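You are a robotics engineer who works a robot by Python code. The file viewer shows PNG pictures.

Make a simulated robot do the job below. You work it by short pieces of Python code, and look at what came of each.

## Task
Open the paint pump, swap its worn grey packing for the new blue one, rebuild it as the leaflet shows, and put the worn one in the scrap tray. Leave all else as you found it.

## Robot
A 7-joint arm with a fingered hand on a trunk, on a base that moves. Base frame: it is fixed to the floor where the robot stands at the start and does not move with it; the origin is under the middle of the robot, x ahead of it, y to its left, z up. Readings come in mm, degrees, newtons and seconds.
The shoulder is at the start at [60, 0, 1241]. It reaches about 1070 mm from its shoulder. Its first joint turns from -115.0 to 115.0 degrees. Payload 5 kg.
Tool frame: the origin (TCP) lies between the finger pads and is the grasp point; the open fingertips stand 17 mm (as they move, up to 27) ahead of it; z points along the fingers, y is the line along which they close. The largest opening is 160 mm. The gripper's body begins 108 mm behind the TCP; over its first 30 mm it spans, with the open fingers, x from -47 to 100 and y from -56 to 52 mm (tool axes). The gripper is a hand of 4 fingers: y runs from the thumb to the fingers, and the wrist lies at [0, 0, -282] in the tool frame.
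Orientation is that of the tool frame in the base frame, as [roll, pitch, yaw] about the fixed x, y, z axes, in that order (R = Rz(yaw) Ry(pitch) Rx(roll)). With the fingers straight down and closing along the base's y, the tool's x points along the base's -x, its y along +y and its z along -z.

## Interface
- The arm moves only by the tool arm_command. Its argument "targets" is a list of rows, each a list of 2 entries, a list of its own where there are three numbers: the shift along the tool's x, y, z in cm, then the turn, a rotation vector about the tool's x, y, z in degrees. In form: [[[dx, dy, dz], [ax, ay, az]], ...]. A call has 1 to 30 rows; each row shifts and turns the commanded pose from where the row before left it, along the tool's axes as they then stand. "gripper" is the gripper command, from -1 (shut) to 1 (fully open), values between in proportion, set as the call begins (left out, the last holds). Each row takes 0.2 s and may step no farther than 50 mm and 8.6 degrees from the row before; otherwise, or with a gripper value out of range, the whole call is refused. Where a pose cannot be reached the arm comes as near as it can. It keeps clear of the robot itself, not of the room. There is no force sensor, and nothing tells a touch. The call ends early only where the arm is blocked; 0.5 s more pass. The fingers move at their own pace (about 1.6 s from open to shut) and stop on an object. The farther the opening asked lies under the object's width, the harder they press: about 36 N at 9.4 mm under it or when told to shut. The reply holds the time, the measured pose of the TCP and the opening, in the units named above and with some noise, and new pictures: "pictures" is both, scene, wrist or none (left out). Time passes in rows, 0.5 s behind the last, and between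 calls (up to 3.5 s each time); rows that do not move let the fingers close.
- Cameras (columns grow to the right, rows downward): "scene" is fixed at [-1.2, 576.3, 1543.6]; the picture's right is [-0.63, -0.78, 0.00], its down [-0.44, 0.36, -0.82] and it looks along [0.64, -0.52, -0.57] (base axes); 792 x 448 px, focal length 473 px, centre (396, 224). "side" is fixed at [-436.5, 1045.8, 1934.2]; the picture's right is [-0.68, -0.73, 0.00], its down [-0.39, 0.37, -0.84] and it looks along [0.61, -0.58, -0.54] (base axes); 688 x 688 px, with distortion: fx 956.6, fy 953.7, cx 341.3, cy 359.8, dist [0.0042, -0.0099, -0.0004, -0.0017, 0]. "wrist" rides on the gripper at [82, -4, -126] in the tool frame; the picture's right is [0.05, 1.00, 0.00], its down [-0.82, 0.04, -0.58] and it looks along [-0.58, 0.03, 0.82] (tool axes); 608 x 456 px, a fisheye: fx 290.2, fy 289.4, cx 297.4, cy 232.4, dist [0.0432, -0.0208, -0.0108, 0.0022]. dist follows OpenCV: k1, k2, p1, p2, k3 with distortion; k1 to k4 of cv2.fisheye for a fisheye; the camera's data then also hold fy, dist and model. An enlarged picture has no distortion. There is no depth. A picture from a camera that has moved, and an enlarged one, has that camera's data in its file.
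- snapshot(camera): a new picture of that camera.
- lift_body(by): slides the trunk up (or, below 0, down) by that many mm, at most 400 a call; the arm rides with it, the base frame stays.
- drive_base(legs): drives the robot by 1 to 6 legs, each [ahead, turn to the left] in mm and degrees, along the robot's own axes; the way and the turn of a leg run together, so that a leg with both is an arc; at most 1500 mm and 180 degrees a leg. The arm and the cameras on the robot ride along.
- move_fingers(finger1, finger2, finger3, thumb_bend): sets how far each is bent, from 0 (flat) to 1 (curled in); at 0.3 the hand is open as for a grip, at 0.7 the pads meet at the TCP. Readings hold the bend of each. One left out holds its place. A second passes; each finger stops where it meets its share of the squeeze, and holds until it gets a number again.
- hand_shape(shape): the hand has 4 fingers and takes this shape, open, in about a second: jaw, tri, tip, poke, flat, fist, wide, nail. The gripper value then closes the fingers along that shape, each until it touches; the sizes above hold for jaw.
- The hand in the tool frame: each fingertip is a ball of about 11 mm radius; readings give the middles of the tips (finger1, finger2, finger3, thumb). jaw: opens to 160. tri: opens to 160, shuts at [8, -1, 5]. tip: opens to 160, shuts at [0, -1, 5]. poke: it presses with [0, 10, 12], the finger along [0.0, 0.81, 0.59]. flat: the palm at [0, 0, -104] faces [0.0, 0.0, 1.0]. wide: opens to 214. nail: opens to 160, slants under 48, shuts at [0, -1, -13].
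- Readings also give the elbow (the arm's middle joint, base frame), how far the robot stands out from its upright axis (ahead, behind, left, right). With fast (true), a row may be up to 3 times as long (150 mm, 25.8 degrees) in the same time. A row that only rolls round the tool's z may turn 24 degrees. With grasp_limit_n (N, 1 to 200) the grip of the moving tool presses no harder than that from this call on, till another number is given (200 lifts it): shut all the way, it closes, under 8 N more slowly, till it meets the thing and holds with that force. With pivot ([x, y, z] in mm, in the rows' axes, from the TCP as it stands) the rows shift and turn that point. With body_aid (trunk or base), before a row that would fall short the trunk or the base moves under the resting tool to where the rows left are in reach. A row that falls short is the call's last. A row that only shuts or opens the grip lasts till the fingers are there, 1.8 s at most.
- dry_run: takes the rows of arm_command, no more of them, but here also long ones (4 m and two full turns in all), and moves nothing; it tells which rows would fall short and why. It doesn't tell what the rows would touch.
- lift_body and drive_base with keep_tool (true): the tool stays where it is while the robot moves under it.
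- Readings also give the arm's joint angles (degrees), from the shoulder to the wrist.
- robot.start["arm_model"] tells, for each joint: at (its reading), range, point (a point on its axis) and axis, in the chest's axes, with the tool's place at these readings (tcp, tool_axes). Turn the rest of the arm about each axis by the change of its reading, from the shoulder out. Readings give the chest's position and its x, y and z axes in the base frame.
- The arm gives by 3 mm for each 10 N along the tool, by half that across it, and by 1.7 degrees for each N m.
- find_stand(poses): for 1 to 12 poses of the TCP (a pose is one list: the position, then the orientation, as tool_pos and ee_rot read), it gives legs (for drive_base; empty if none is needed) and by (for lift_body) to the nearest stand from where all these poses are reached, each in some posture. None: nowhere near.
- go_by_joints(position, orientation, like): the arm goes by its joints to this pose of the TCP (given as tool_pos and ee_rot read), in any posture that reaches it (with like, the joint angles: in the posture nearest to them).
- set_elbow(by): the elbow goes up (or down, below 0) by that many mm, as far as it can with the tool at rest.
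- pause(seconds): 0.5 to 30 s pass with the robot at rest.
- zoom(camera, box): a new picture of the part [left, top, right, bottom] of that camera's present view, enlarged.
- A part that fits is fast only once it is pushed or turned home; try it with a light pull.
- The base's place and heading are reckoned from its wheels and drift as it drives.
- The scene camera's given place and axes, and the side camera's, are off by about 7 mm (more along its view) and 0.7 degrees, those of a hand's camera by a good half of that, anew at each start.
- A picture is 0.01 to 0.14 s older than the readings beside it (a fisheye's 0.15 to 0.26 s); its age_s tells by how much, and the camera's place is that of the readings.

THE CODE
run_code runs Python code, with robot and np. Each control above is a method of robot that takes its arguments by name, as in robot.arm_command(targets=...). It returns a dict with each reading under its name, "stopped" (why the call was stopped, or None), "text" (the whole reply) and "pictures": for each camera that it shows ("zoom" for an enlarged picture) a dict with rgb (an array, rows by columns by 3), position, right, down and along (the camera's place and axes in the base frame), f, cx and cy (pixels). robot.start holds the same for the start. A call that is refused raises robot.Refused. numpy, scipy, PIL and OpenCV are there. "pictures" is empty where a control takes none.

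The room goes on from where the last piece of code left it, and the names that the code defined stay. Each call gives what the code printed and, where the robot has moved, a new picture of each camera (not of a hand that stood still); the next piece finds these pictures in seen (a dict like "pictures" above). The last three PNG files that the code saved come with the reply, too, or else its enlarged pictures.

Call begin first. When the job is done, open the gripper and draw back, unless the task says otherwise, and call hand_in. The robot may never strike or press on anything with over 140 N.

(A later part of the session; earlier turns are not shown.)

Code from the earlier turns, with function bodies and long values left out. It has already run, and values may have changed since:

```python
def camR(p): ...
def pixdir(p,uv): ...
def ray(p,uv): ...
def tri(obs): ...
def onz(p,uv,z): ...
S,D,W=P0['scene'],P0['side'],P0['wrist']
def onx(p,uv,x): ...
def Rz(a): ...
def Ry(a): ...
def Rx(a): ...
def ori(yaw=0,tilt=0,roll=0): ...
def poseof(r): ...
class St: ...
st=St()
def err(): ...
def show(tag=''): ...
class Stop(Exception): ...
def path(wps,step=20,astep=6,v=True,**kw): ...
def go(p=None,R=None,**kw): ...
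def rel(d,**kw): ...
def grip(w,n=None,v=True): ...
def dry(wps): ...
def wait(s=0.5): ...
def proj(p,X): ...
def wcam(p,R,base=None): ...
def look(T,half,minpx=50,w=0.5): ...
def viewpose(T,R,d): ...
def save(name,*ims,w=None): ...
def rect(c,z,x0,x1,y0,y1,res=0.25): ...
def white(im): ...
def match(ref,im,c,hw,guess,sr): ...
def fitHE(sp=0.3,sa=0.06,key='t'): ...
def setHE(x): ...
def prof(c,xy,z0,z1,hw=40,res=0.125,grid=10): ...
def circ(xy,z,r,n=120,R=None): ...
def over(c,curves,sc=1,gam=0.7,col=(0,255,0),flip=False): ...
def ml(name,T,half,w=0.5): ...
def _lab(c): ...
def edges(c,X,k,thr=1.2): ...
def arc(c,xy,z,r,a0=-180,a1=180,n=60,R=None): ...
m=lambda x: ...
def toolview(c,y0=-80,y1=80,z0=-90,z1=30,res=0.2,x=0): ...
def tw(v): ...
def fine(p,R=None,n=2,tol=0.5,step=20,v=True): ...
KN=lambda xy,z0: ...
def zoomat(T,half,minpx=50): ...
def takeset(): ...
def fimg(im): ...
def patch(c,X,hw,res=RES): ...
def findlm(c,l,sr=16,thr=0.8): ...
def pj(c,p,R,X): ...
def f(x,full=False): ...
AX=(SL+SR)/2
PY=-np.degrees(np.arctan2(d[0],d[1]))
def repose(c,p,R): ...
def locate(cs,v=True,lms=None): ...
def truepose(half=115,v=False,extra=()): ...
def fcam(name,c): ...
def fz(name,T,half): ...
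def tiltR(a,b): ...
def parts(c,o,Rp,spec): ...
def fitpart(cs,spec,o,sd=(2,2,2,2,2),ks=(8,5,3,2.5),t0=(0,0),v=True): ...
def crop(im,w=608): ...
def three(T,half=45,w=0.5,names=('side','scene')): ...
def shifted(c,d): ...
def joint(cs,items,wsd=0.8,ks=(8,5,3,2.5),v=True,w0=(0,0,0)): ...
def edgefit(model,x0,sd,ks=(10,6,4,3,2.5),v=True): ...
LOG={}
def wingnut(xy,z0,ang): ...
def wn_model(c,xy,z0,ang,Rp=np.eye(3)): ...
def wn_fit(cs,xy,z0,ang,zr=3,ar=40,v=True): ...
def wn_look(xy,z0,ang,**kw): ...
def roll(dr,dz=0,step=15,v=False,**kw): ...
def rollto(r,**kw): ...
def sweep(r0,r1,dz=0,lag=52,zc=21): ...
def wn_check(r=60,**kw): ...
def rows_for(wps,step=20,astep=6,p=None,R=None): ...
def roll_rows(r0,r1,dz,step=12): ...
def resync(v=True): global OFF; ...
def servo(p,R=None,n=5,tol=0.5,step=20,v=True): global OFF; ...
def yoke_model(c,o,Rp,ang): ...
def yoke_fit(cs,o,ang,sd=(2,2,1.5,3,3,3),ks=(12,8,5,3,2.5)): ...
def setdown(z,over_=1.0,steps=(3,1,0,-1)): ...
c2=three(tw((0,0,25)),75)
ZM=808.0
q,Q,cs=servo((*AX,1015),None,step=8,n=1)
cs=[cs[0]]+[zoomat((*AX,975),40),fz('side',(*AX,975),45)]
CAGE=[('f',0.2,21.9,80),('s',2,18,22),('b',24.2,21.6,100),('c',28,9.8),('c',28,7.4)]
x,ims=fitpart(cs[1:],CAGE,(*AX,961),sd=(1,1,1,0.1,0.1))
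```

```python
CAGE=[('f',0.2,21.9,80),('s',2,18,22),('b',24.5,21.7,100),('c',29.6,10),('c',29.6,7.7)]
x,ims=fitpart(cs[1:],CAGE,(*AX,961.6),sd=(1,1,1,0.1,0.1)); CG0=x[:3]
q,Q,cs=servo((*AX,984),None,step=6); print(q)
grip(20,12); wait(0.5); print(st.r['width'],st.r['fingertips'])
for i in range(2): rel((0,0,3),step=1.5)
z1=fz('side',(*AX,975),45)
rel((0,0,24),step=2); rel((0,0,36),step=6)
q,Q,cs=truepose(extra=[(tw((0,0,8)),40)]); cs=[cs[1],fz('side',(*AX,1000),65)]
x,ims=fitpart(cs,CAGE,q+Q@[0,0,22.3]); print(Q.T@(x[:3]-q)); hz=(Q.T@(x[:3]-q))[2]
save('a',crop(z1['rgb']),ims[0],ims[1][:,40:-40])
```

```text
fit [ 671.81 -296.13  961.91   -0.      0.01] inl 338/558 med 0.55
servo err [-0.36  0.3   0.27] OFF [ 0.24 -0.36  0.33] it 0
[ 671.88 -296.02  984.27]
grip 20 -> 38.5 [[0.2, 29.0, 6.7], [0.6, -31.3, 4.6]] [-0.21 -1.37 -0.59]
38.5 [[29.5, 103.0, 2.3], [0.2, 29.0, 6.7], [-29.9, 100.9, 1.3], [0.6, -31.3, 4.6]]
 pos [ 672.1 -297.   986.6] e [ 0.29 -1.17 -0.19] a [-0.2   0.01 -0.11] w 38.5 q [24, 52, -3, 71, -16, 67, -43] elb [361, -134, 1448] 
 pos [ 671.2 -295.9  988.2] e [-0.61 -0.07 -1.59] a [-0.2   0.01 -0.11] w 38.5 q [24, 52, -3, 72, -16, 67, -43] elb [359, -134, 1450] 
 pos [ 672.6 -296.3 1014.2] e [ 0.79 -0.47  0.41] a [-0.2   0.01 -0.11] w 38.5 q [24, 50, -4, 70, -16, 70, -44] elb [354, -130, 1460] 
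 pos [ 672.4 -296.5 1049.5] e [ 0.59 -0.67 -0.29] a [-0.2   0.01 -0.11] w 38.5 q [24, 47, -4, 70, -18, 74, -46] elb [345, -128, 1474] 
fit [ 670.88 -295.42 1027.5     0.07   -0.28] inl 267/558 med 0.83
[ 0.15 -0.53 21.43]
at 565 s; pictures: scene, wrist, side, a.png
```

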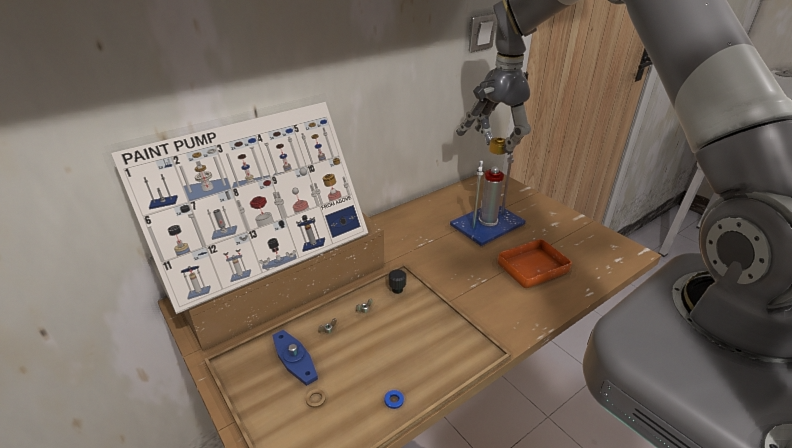

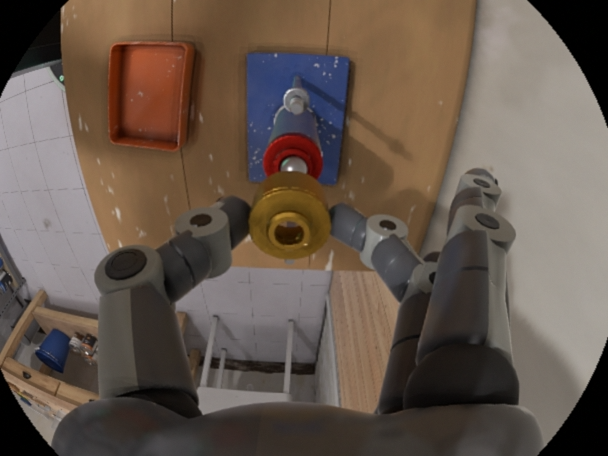

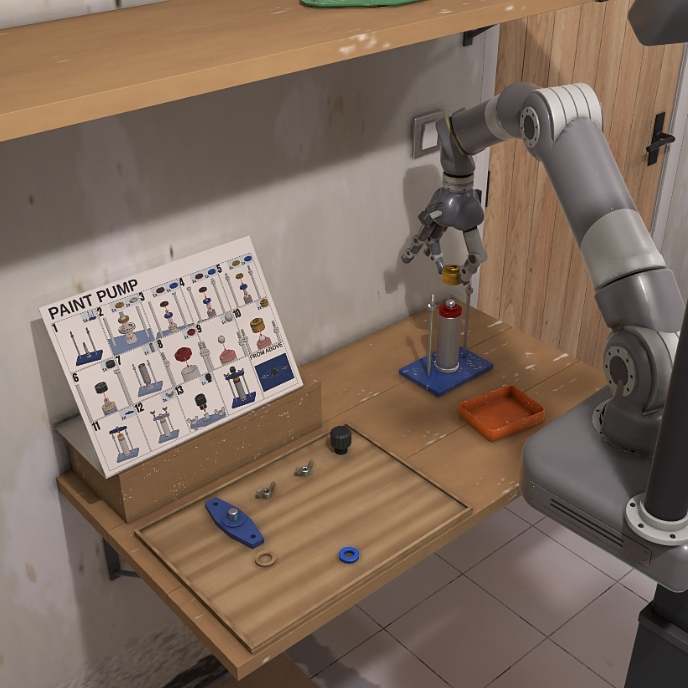

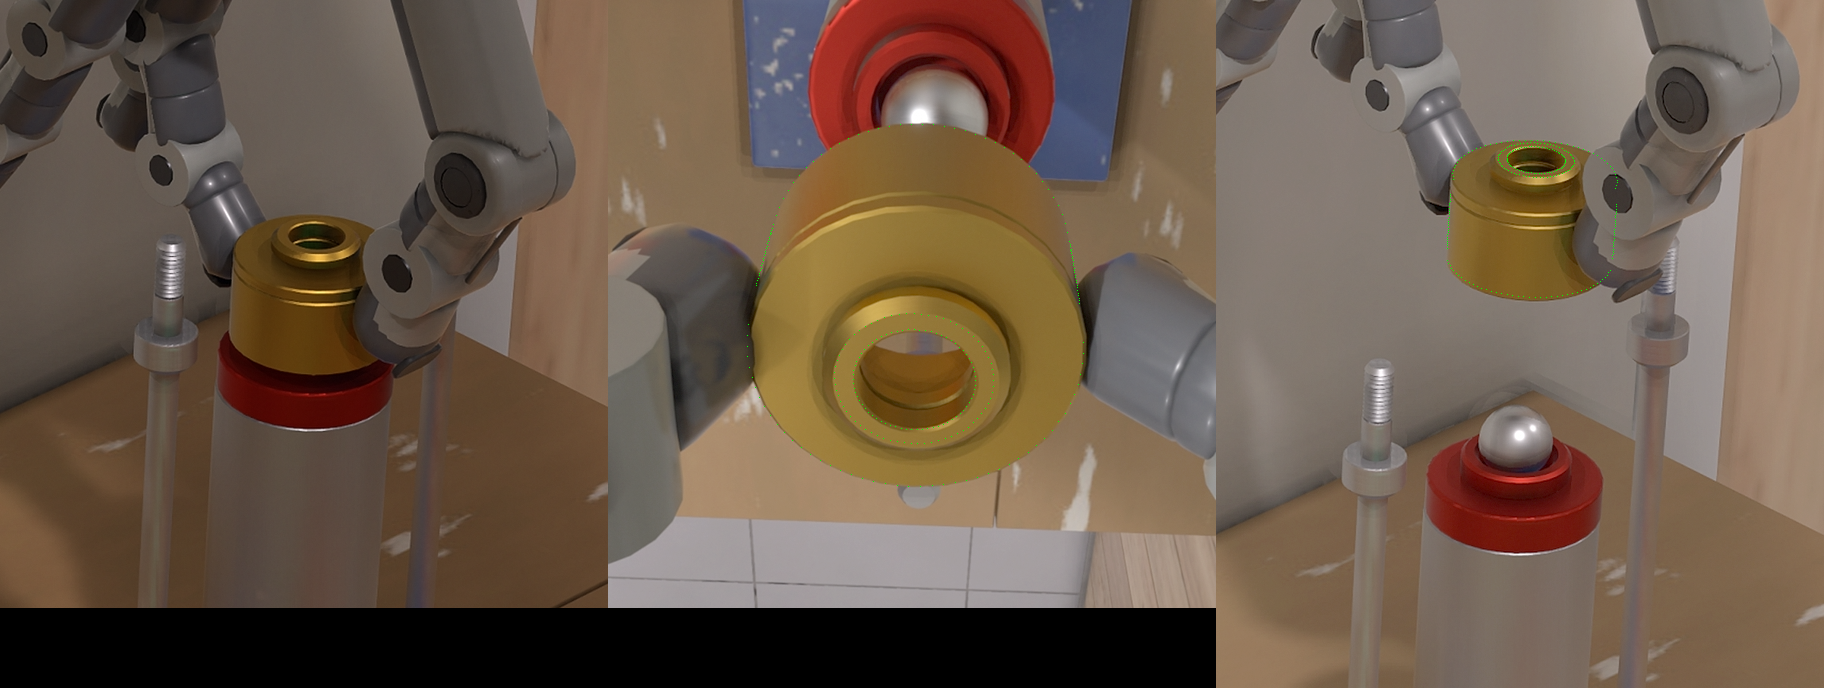

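```python
zs=fz('side',(*AX,965),45)
hz=22.0
path([((580,-140,1050),ori(PY,0,55)),((535,70,950),ori(PY,0,0)),((535,70,ZM+hz+8),None)],step=20,astep=5); st.roll=0
setdown(ZM+hz+0.5,steps=(2,0.5,-0.5))
c2=look(tw((0,0,8)),45); LOG['cage']=(st.p.copy(),st.R.copy()); LOG['cage_img']=c2
grip(60); wait(0.5); rel((0,0,45),step=10,v=False)
c3=three((535,70,820),45)
x,ims=fitpart(c3,CAGE,(536,70,ZM),sd=(2,2,1,0.1,0.1)); LOG['cagex']=x
save('a',*[crop(i) for i in ims[:2]],prof(zs,AX,935,995,hw=35,res=0.12))
```

```text
pos [536.3  70.3 836.6] e [ 1.32  0.29 -1.39] a [-0.   -0.1  -0.41] w 38.5 q [1, 48, 11, 113, -30, 24, -65] elb [371, 3, 1471] 
  dz 2 e [0.22 1.09 0.31] w 38.5
  dz 0.5 e [0.82 1.19 1.21] w 38.5
  dz -0.5 e [ 1.72 -0.21  1.11] w 38.9
grip 60 -> 59.0 [[-0.1, 40.1, 6.8], [-0.1, -42.0, 4.2]] [ 0.92 -0.41 -0.49]
fit [537.06  69.09 809.04  -0.     0.01] inl 354/837 med 1.02
at 579 s; pictures: scene, wrist, side, a.png
```

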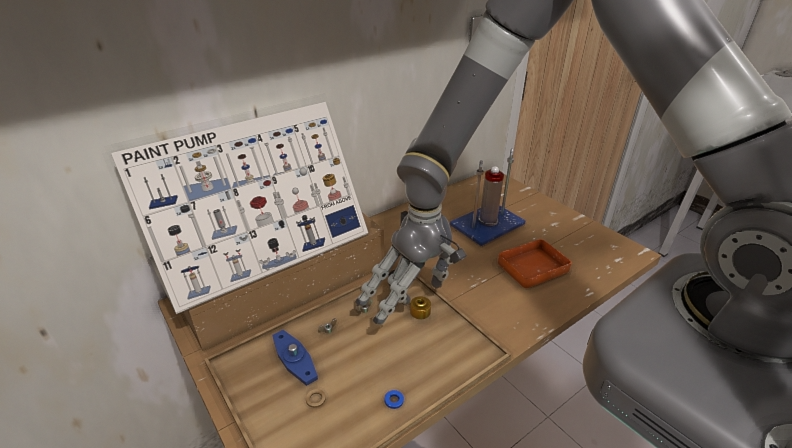

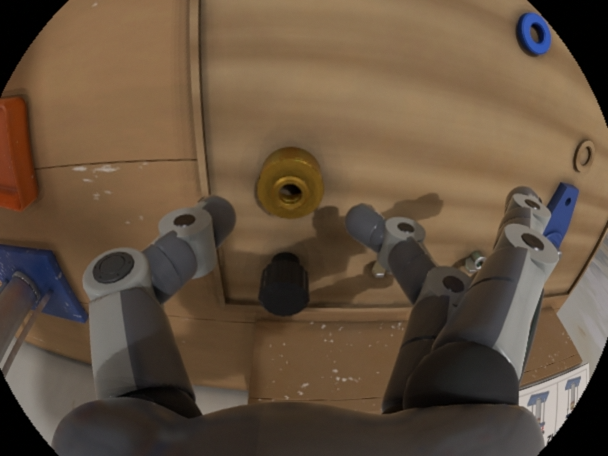

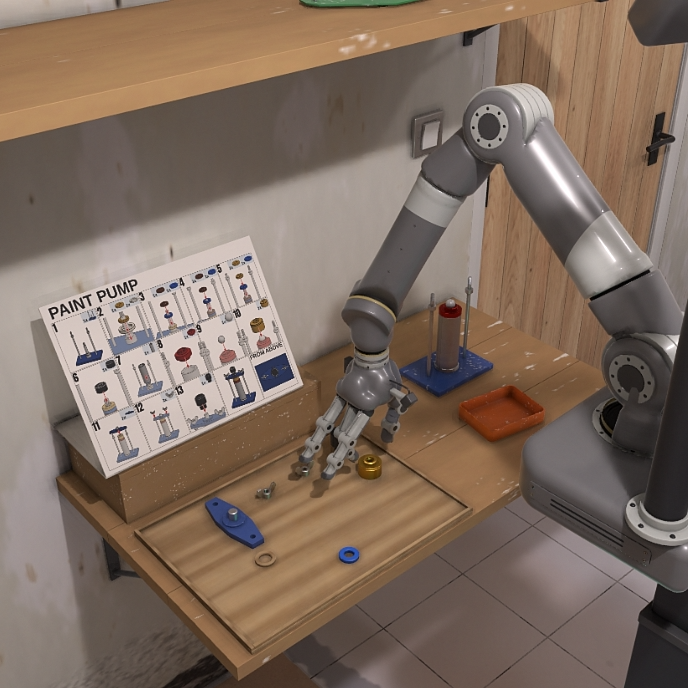

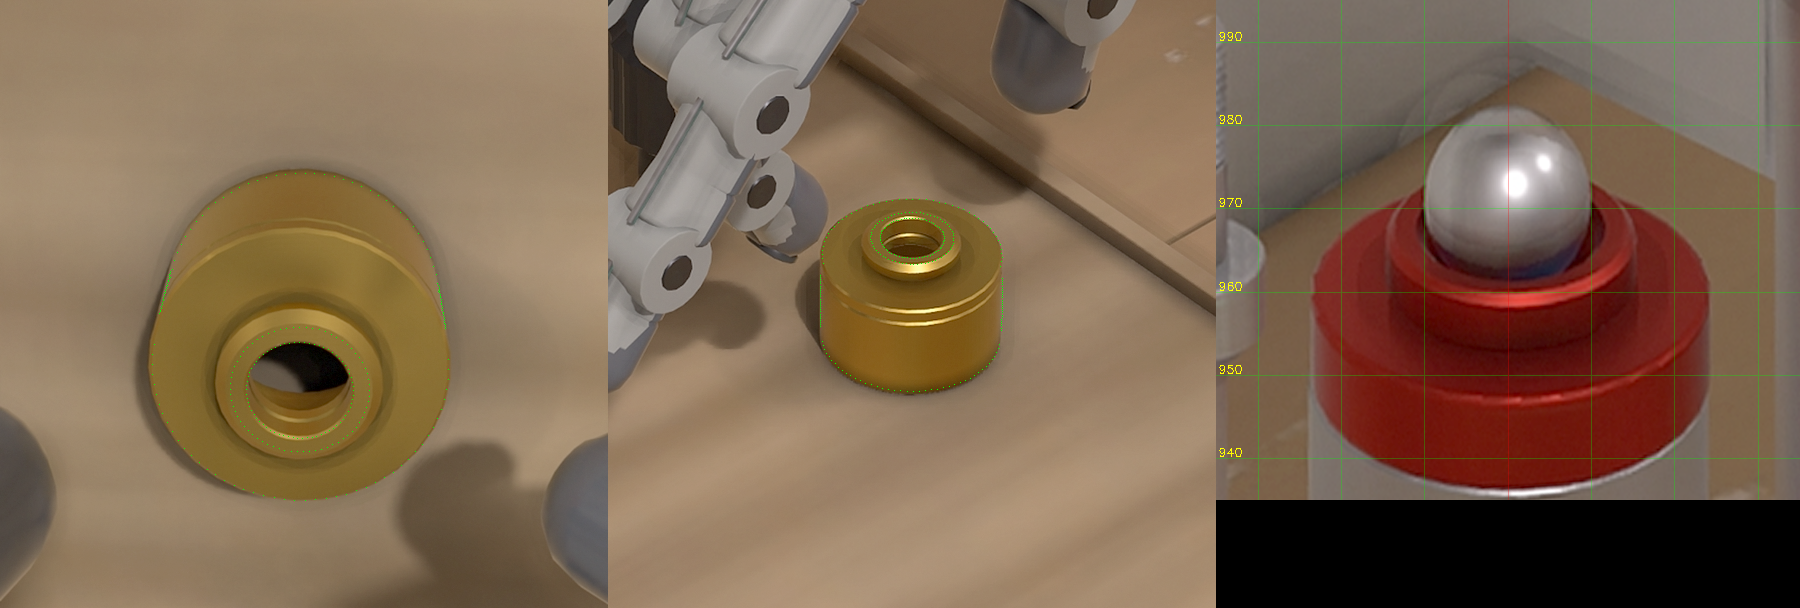

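```python
grip(66)
path([((560,0,1000),None),((600,-120,1070),ori(PY,0,45)),((*AX,1045),ori(PY,0,90))],step=30,astep=8); st.roll=90
q,Q,cs=servo((*AX,1000),None,step=10,n=1)
cs=[zoomat((*AX,960),40),fz('side',(*AX,900),100)]; repose(cs[0],q,Q)
CYL=[('f',0.3,23.9,75),('s',5,135,24),('b',137,23.7,100),('f',126.5,24,70),('f',137,23.7,70)]
x,ims=fitpart(cs,CYL,(*AX,824.3),sd=(1,1,1,0.3,0.3)); CY0=x.copy()
q,Q,cs=servo((*AX,943),None,step=8); print(q)
grip(0,36); wait(0.5); print(st.r['width'],st.r['fingertips'])
for i in range(3):
    rel((0,0,2.5),step=1.5,v=False); q,Q,cs=truepose(); print('true-cmd',q-st.p,st.r['width'])
z1=fz('side',(*AX,900),100)
save('a',ims[0],ims[1][:,40:-40],over(z1,parts(z1,x[:3],np.eye(3),CYL))[:,40:-40])
```

```text
grip 66 -> 64.4 [[-0.1, 42.7, 6.0], [1.0, -44.8, 4.1]] [ 0.62 -0.11  1.11]
 pos [ 670.9 -297.7 1045.2] e [-1.33 -1.32  0.21] a [ 0.2  -0.11 -0.11] w 64.8 q [25, 48, -2, 70, -19, 74, -45] elb [342, -130, 1471] 
servo err [ 0.64  0.75 -0.27] OFF [0.24 0.23 0.04] it 1
fit [ 672.26 -296.12  823.56    0.06   -0.12] inl 203/430 med 0.86
servo err [ 0.19 -0.23  0.1 ] OFF [ 0.71 -0.25  0.12] it 1
[ 672.44 -296.56  943.1 ]
grip 0 -> 42.6 [[-0.7, 31.4, 6.1], [-0.4, -31.9, 3.3]] [-0.66 -1.57 -1.09]
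42.6 [[30.0, 99.0, 2.6], [-0.7, 31.4, 6.1], [-30.0, 104.7, 0.3], [-0.4, -31.9, 3.3]]
true-cmd [0.54 0.04 0.67] 42.6
locate: only 1
true-cmd [ 0.84 -9.97  7.11] 37.5
true-cmd [0.41 0.04 1.97] 0.0
at 598 s; pictures: scene, wrist, side, a.png
```

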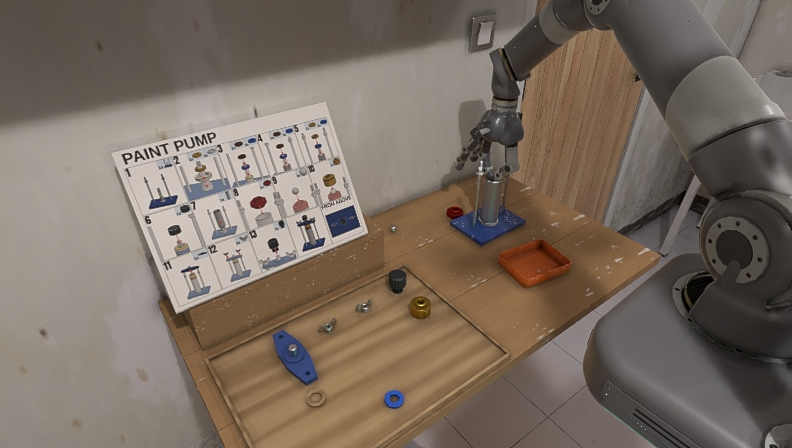

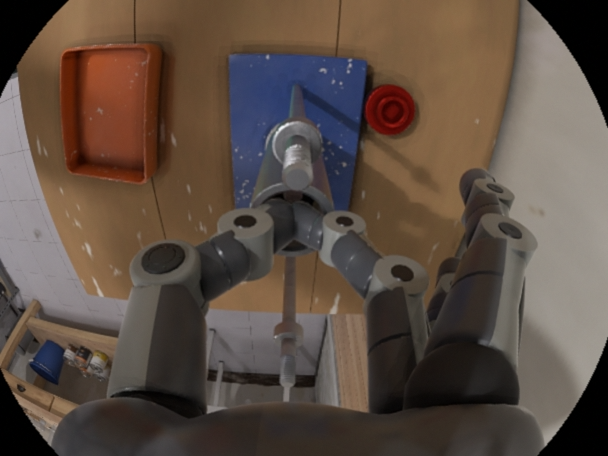

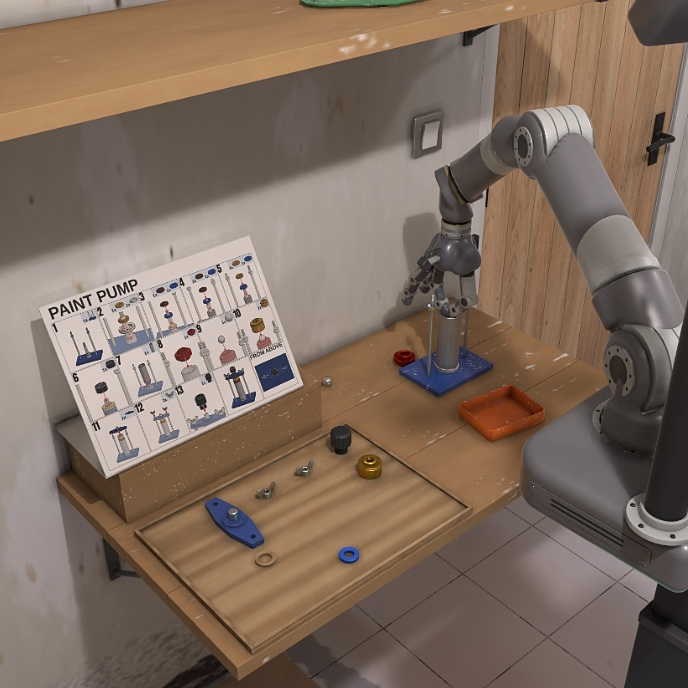

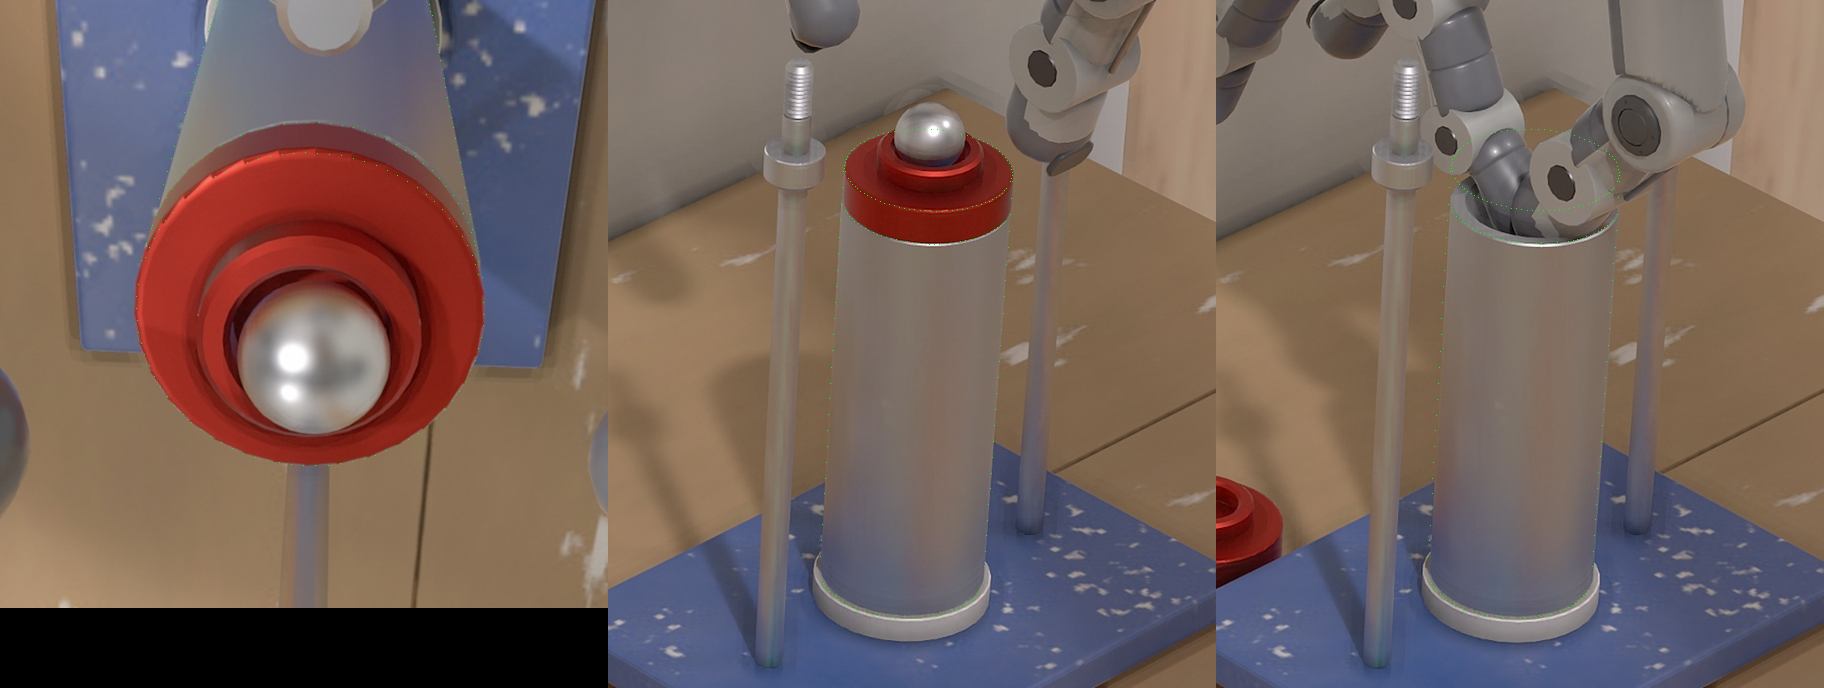

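```python
sd_=fcam('side',D)
B0=onz(sd_,(327,381),810); print(B0)
z1=fz('side',B0,110)
st.r=robot.arm_command(targets=[[[0,0,-0.5],[0,0,0]]]*4+[[[0,0,-2],[0,0,0]]]*4); st.p=st.p+[0,0,100]; show()
z2=fz('side',B0,110)
z3=fz('side',onz(sd_,(404,357),815),60)
save('a',crop(z1['rgb']),crop(z2['rgb']),crop(z3['rgb']))
```

```text
[814.85 -77.85 810.  ]
 pos [ 670.  -297.7 1049.9] e [-1.26 -1.87 -0.49] a [ 0.1   0.1  -0.01] w 0.0 q [25, 47, -2, 70, -19, 74, -45] elb [342, -133, 1475]
at 601 s; pictures: scene, wrist, side, a.png
```

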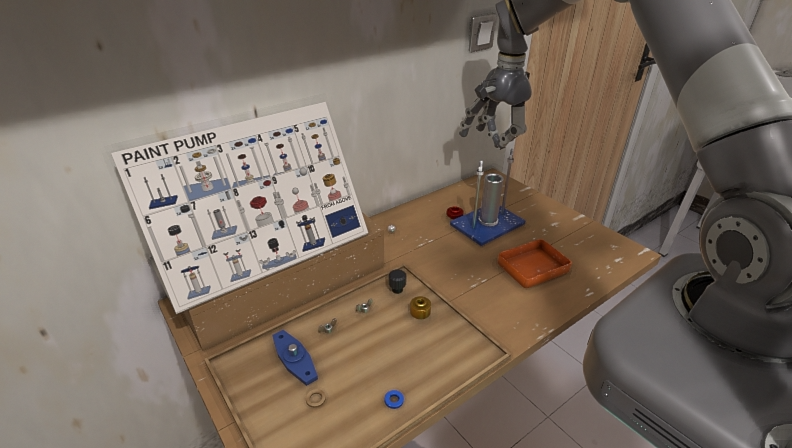

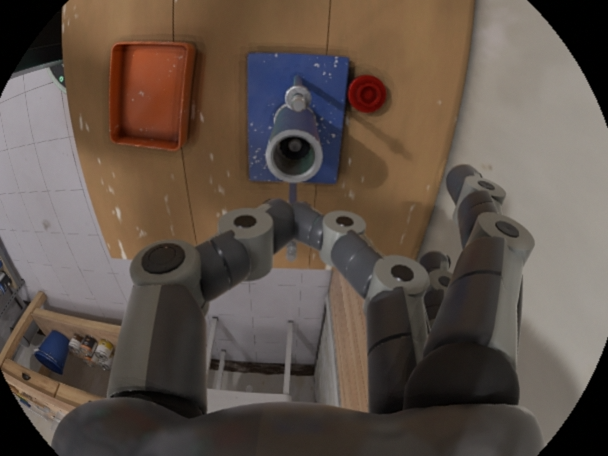

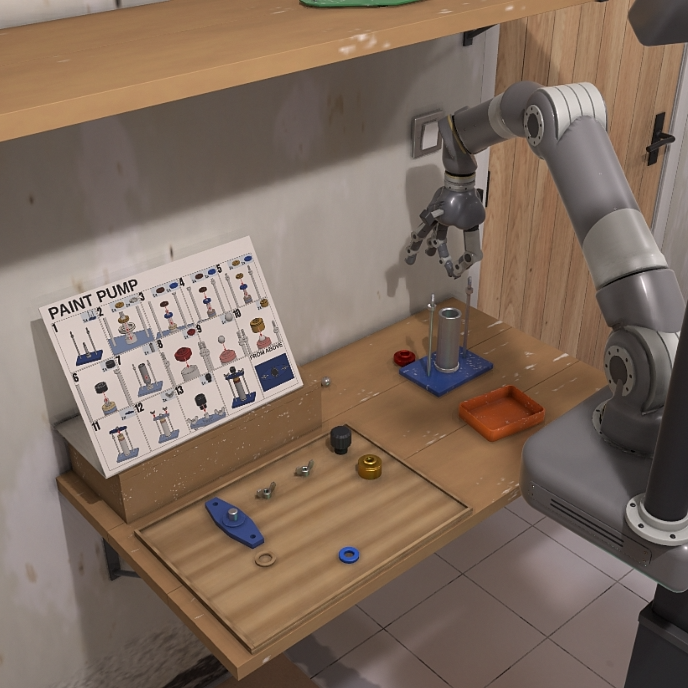

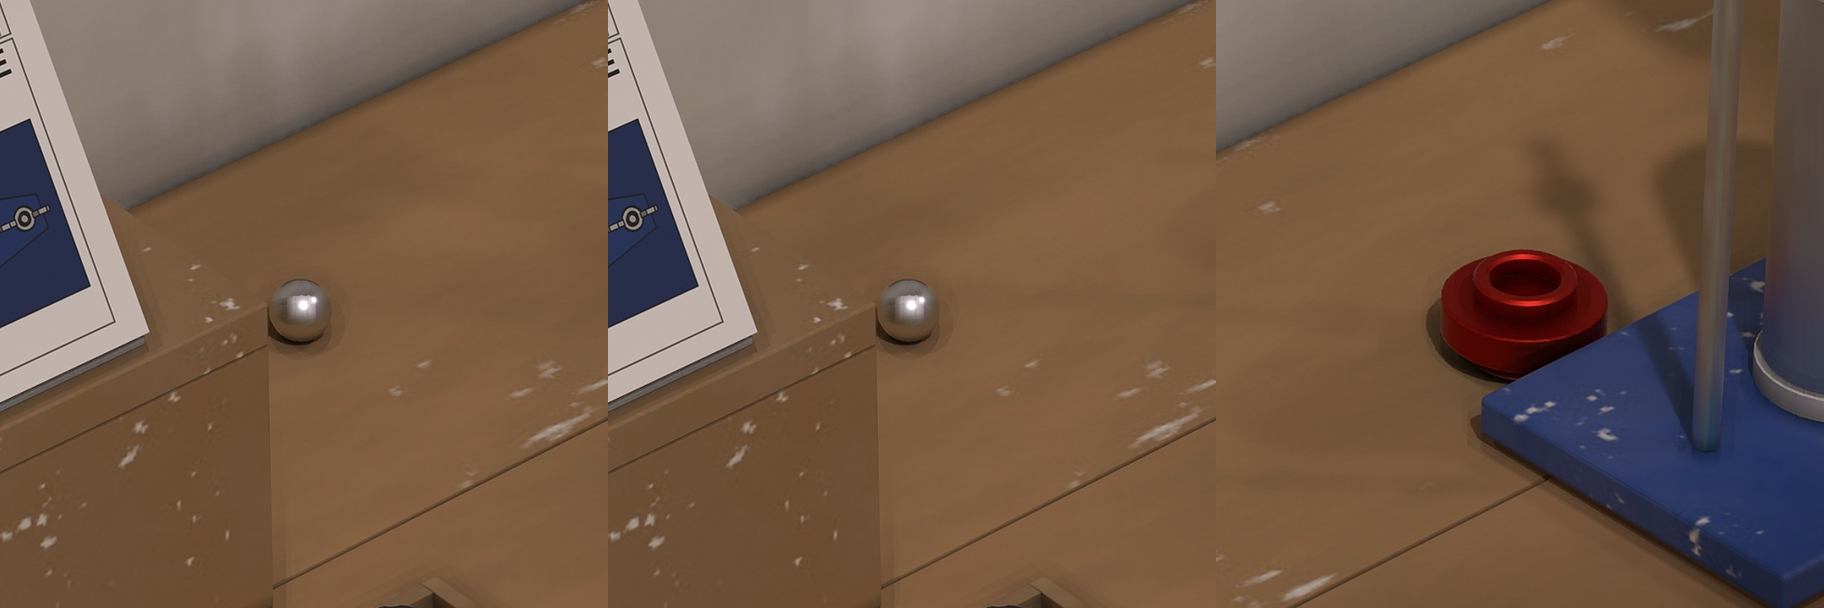

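```python
grip(100,12)
go((740,-170,1070),ori(0,0,60),step=20); st.roll=60+PY
SE=np.array([760,-255,815.]); B0=np.array([818,-75,810.])
a1=look(SE,55); a2=zoomat(B0,50); a3=zoomat((*AX,817),115); locate([a3,a1,a2])
go((720,-100,960),ori(0,0,0),step=20)
b2=look(B0,50); b1=zoomat(SE,55); b3=zoomat((830,-40,800),170)
sb=fz('side',SE,55); sc=fz('scene',SE,55)
save('a',a1,b1,crop(sb['rgb'])); save('b',a2,b2,b3)
```

```text
grip 100 -> 99.8 [[0.3, 60.5, 6.9], [-0.5, -63.3, 4.2]] [-1.16 -1.87 -0.39]
 pos [ 739.6 -169.6 1069.6] e [-0.35  0.4  -0.39] a [-0.32  0.16 -0.1 ] w 100.0 q [16, 50, 4, 62, -27, 81, -65] elb [370, -87, 1459] 
locate n=39 true-read [ 0.89 -0.52  0.91 -0.07  0.01  0.11] sd [0.21 0.24 0.28] res 0.06
 pos [ 722.4 -100.3  959.9] e [ 2.39 -0.29 -0.09] a [-0.1  0.2 -0.3] w 100.0 q [18, 54, 16, 74, -34, 64, -106] elb [384, -94, 1439]
at 608 s; pictures: scene, wrist, side, a.png, b.png
```

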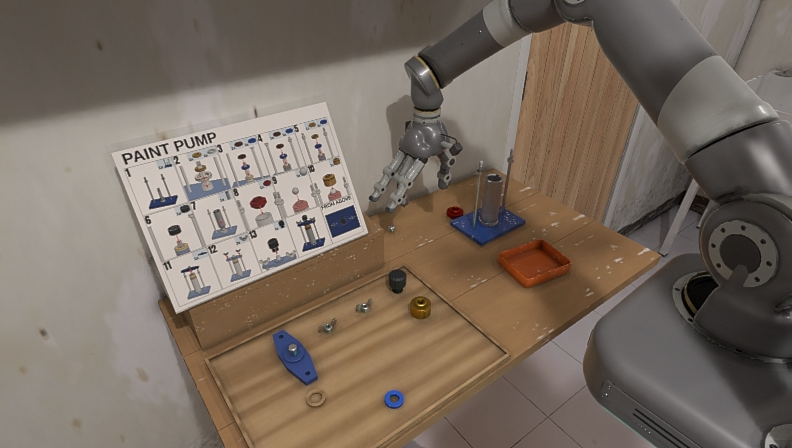

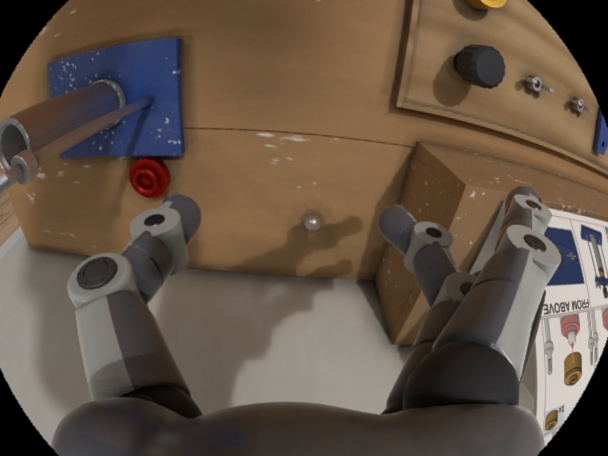

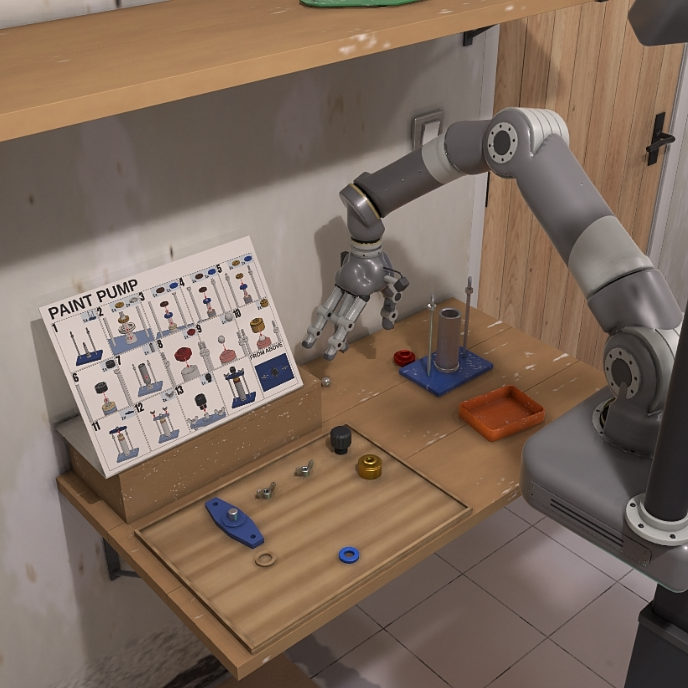

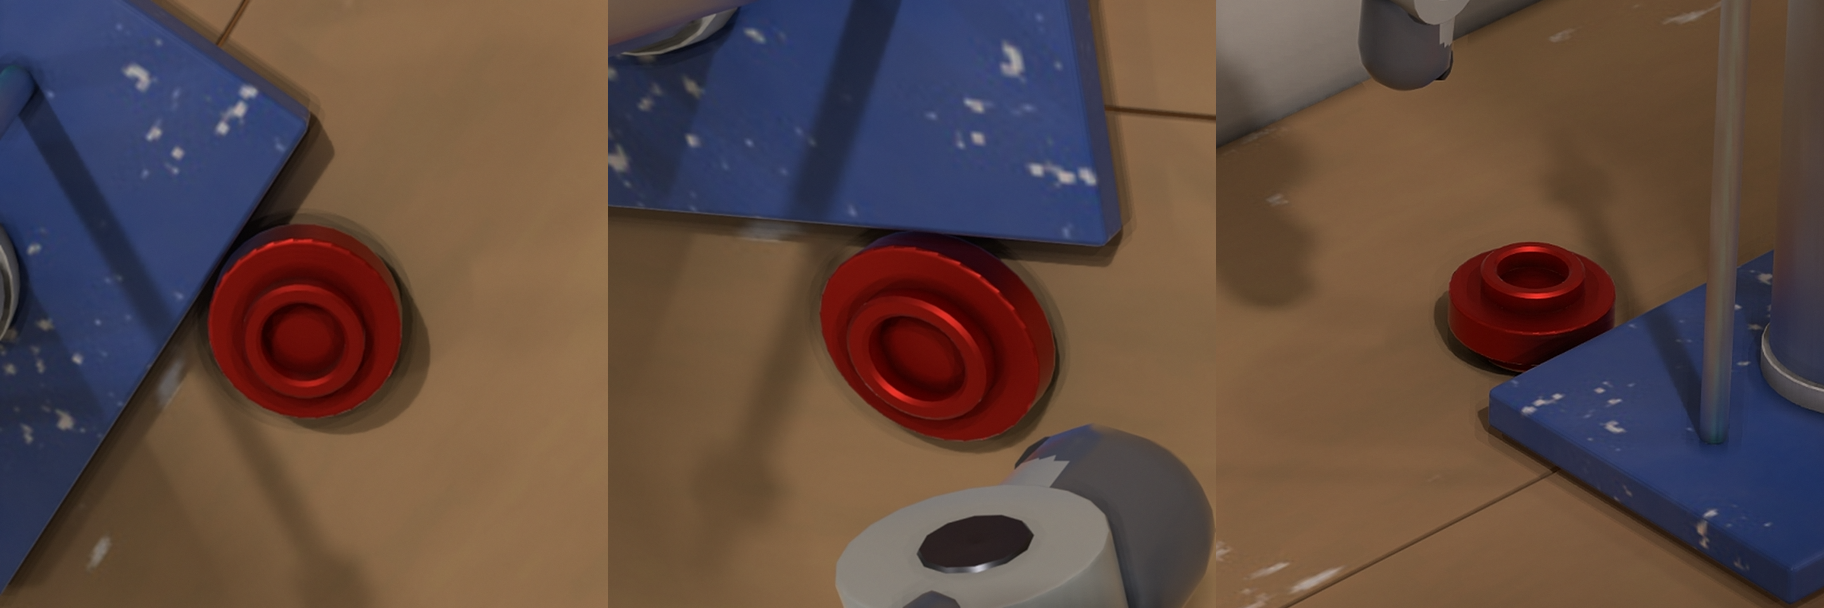

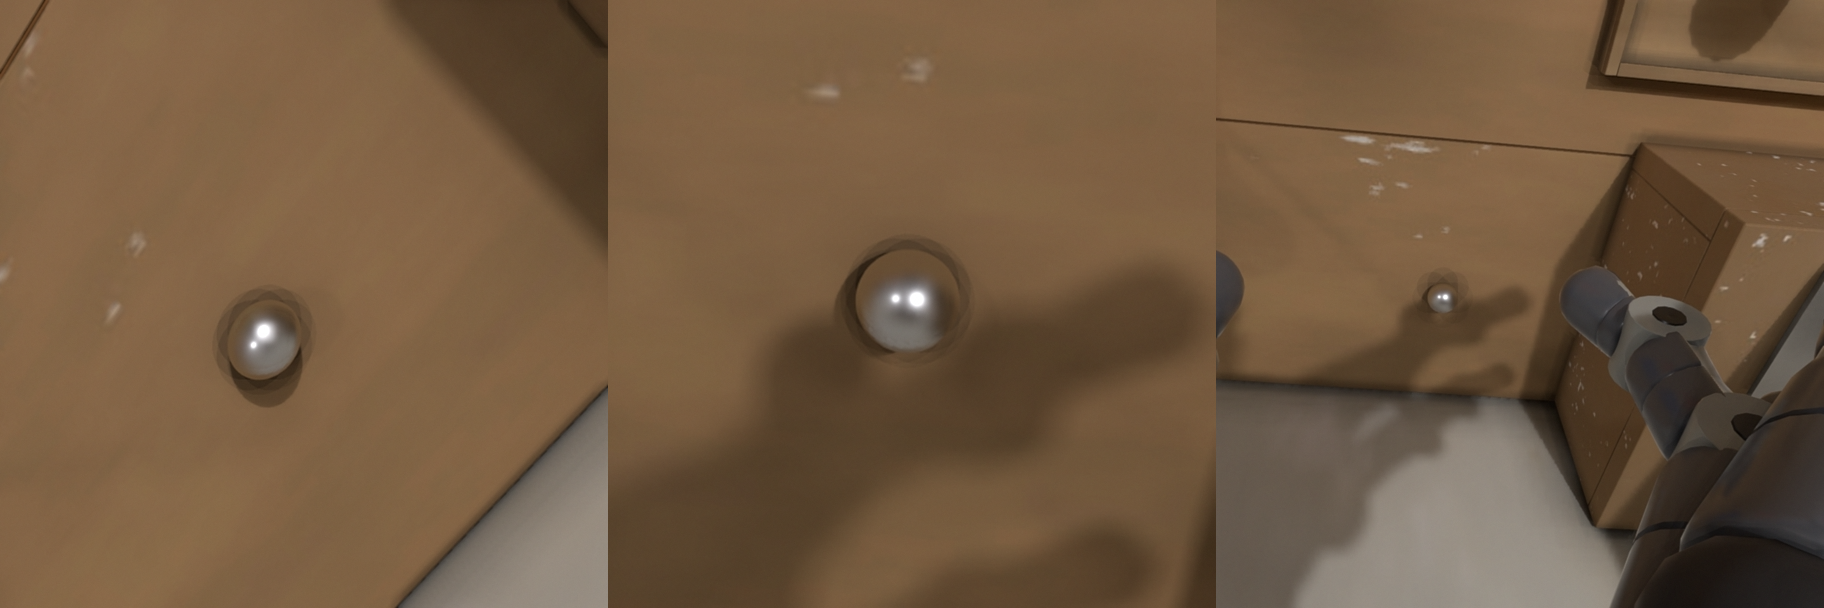

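```python
print('ball',tri([(a2,(265,341)),(b2,(299,300))]), onz(a2,(265,341),810.3),onz(b2,(299,300),810.3))
for n,uv in {'wall1':(10,380),'wall/box':(338,402),'box front':(427,142),'mat corner':(388,73)}.items(): print(n,onz(b3,uv,800.3))
print('wall',onz(a2,(400,605),800.3),onz(a2,(606,388),800.3))
X,e=tri([(a1,(304,341)),(b1,(309,356)),(sb,(357,309))]); print('seat top',X,e)
SEAT=[('c',24.3,14.2),('c',24.3,11.7),('c',17.8,23.6),('f',7.8,24,70),('s',8.5,17,24)]
x,ims=fitpart([a1,b1,sb],SEAT,(X[0],X[1],X[2]-24.3),sd=(1,1,1,0.1,0.1)); SE=x[:3]
print('plate corner',onz(a1,(307,125),816.7),onz(a1,(5,590),816.7))
save('a',*[crop(i) for i in ims])
```

```text
ball (array([815.39, -75.16, 810.64]), [0.5, 0.5]) [815.45 -74.64 810.3 ] [815.64 -75.64 810.3 ]
wall1 [ 904.06 -234.99  800.3 ]
wall/box [916.46  20.39 800.3 ]
box front [713.91  30.6  800.3 ]
mat corner [679.75  -0.27 800.3 ]
wall [ 909.2  -107.08  800.3 ] [912.44 -28.55 800.3 ]
seat top [ 760.04 -257.97  826.01] [0.7, 0.6, 0.1]
fit [ 760.36 -258.38  800.64   -0.     -0.  ] inl 402/897 med 0.95
plate corner [ 735.45 -214.13  816.7 ] [ 729.39 -370.48  816.7 ]
at 608 s; pictures: a.png
```

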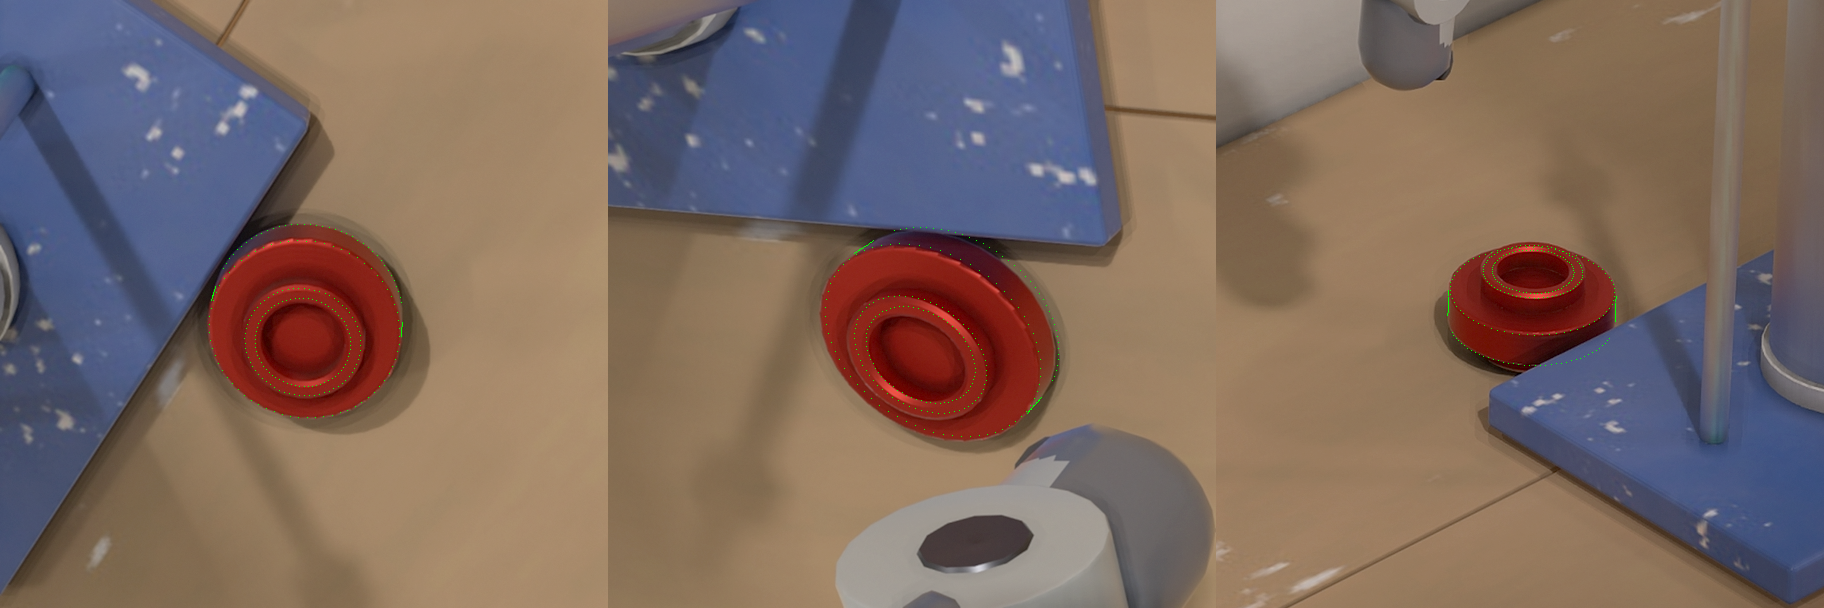

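```python
BALL=np.array([815.4,-75.2,810.4])
go((700,-130,1060),None,step=20,v=False)
st.r=robot.hand_shape(shape='jaw'); grip(72,15)
go((*AX,1050),ori(PY,0,90),step=20,astep=7); st.roll=90
q,Q,cs=servo((*AX,990),None,step=10,n=1)
cs=[zoomat((*AX,940),40),fz('side',(*AX,900),100)]; repose(cs[0],q,Q)
CYL=[('f',0.3,23.9,75),('s',5,124,24),('c',127,23.3),('c',127,19)]
x,ims=fitpart(cs,CYL,(*AX,823.6),sd=(1,1,1,0.3,0.3))
q,Q,cs=servo((*AX,930),None,step=8); print(q)
grip(20,15); wait(0.5); print(st.r['width'],st.r['fingertips'],st.r['bend'])
q,Q,cs=truepose(extra=[((*AX,935),55)]); print('true-cmd',q-st.p,st.r['width'])
z1=fz('side',(*AX,900),100)
save('a',ims[0],cs[1],over(z1,parts(z1,x[:3],np.eye(3),CYL))[:,40:-40])
```

```text
grip 72 -> 71.4 [[0.6, 45.8, 5.8], [0.0, -49.6, 3.6]] [-0.11 -0.69 -0.39]
 pos [ 672.1 -297.6 1050. ] e [-0.11 -1.3   0.01] a [ 0.    0.1  -0.01] w 71.4 q [24, 47, -3, 69, -18, 75, -46] elb [341, -129, 1472] 
servo err [ 0.02 -0.03  0.18] OFF [ 0.34 -0.   -0.14] it 1
fit [ 671.87 -296.37  823.04   -0.24   -0.06] inl 240/460 med 0.66
servo err [ 0.12 -0.82  0.08] OFF [ 0.21 -0.07 -0.18] it 5
[ 672.36 -297.14  930.08]
grip 20 -> 37.0 [[-0.1, 32.4, 6.0], [0.4, -28.1, 1.4]] [-2.38 -1.2   2.31]
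35.0 [[29.8, 20.3, 5.6], [-0.1, 32.9, 6.8], [-29.8, 20.7, 4.6], [0.4, -28.1, 1.4]] [0.66, 0.59, 0.66, 0.61]
true-cmd [-1.87 -0.08  6.22] 34.8
at 630 s; pictures: scene, wrist, side, a.png
```

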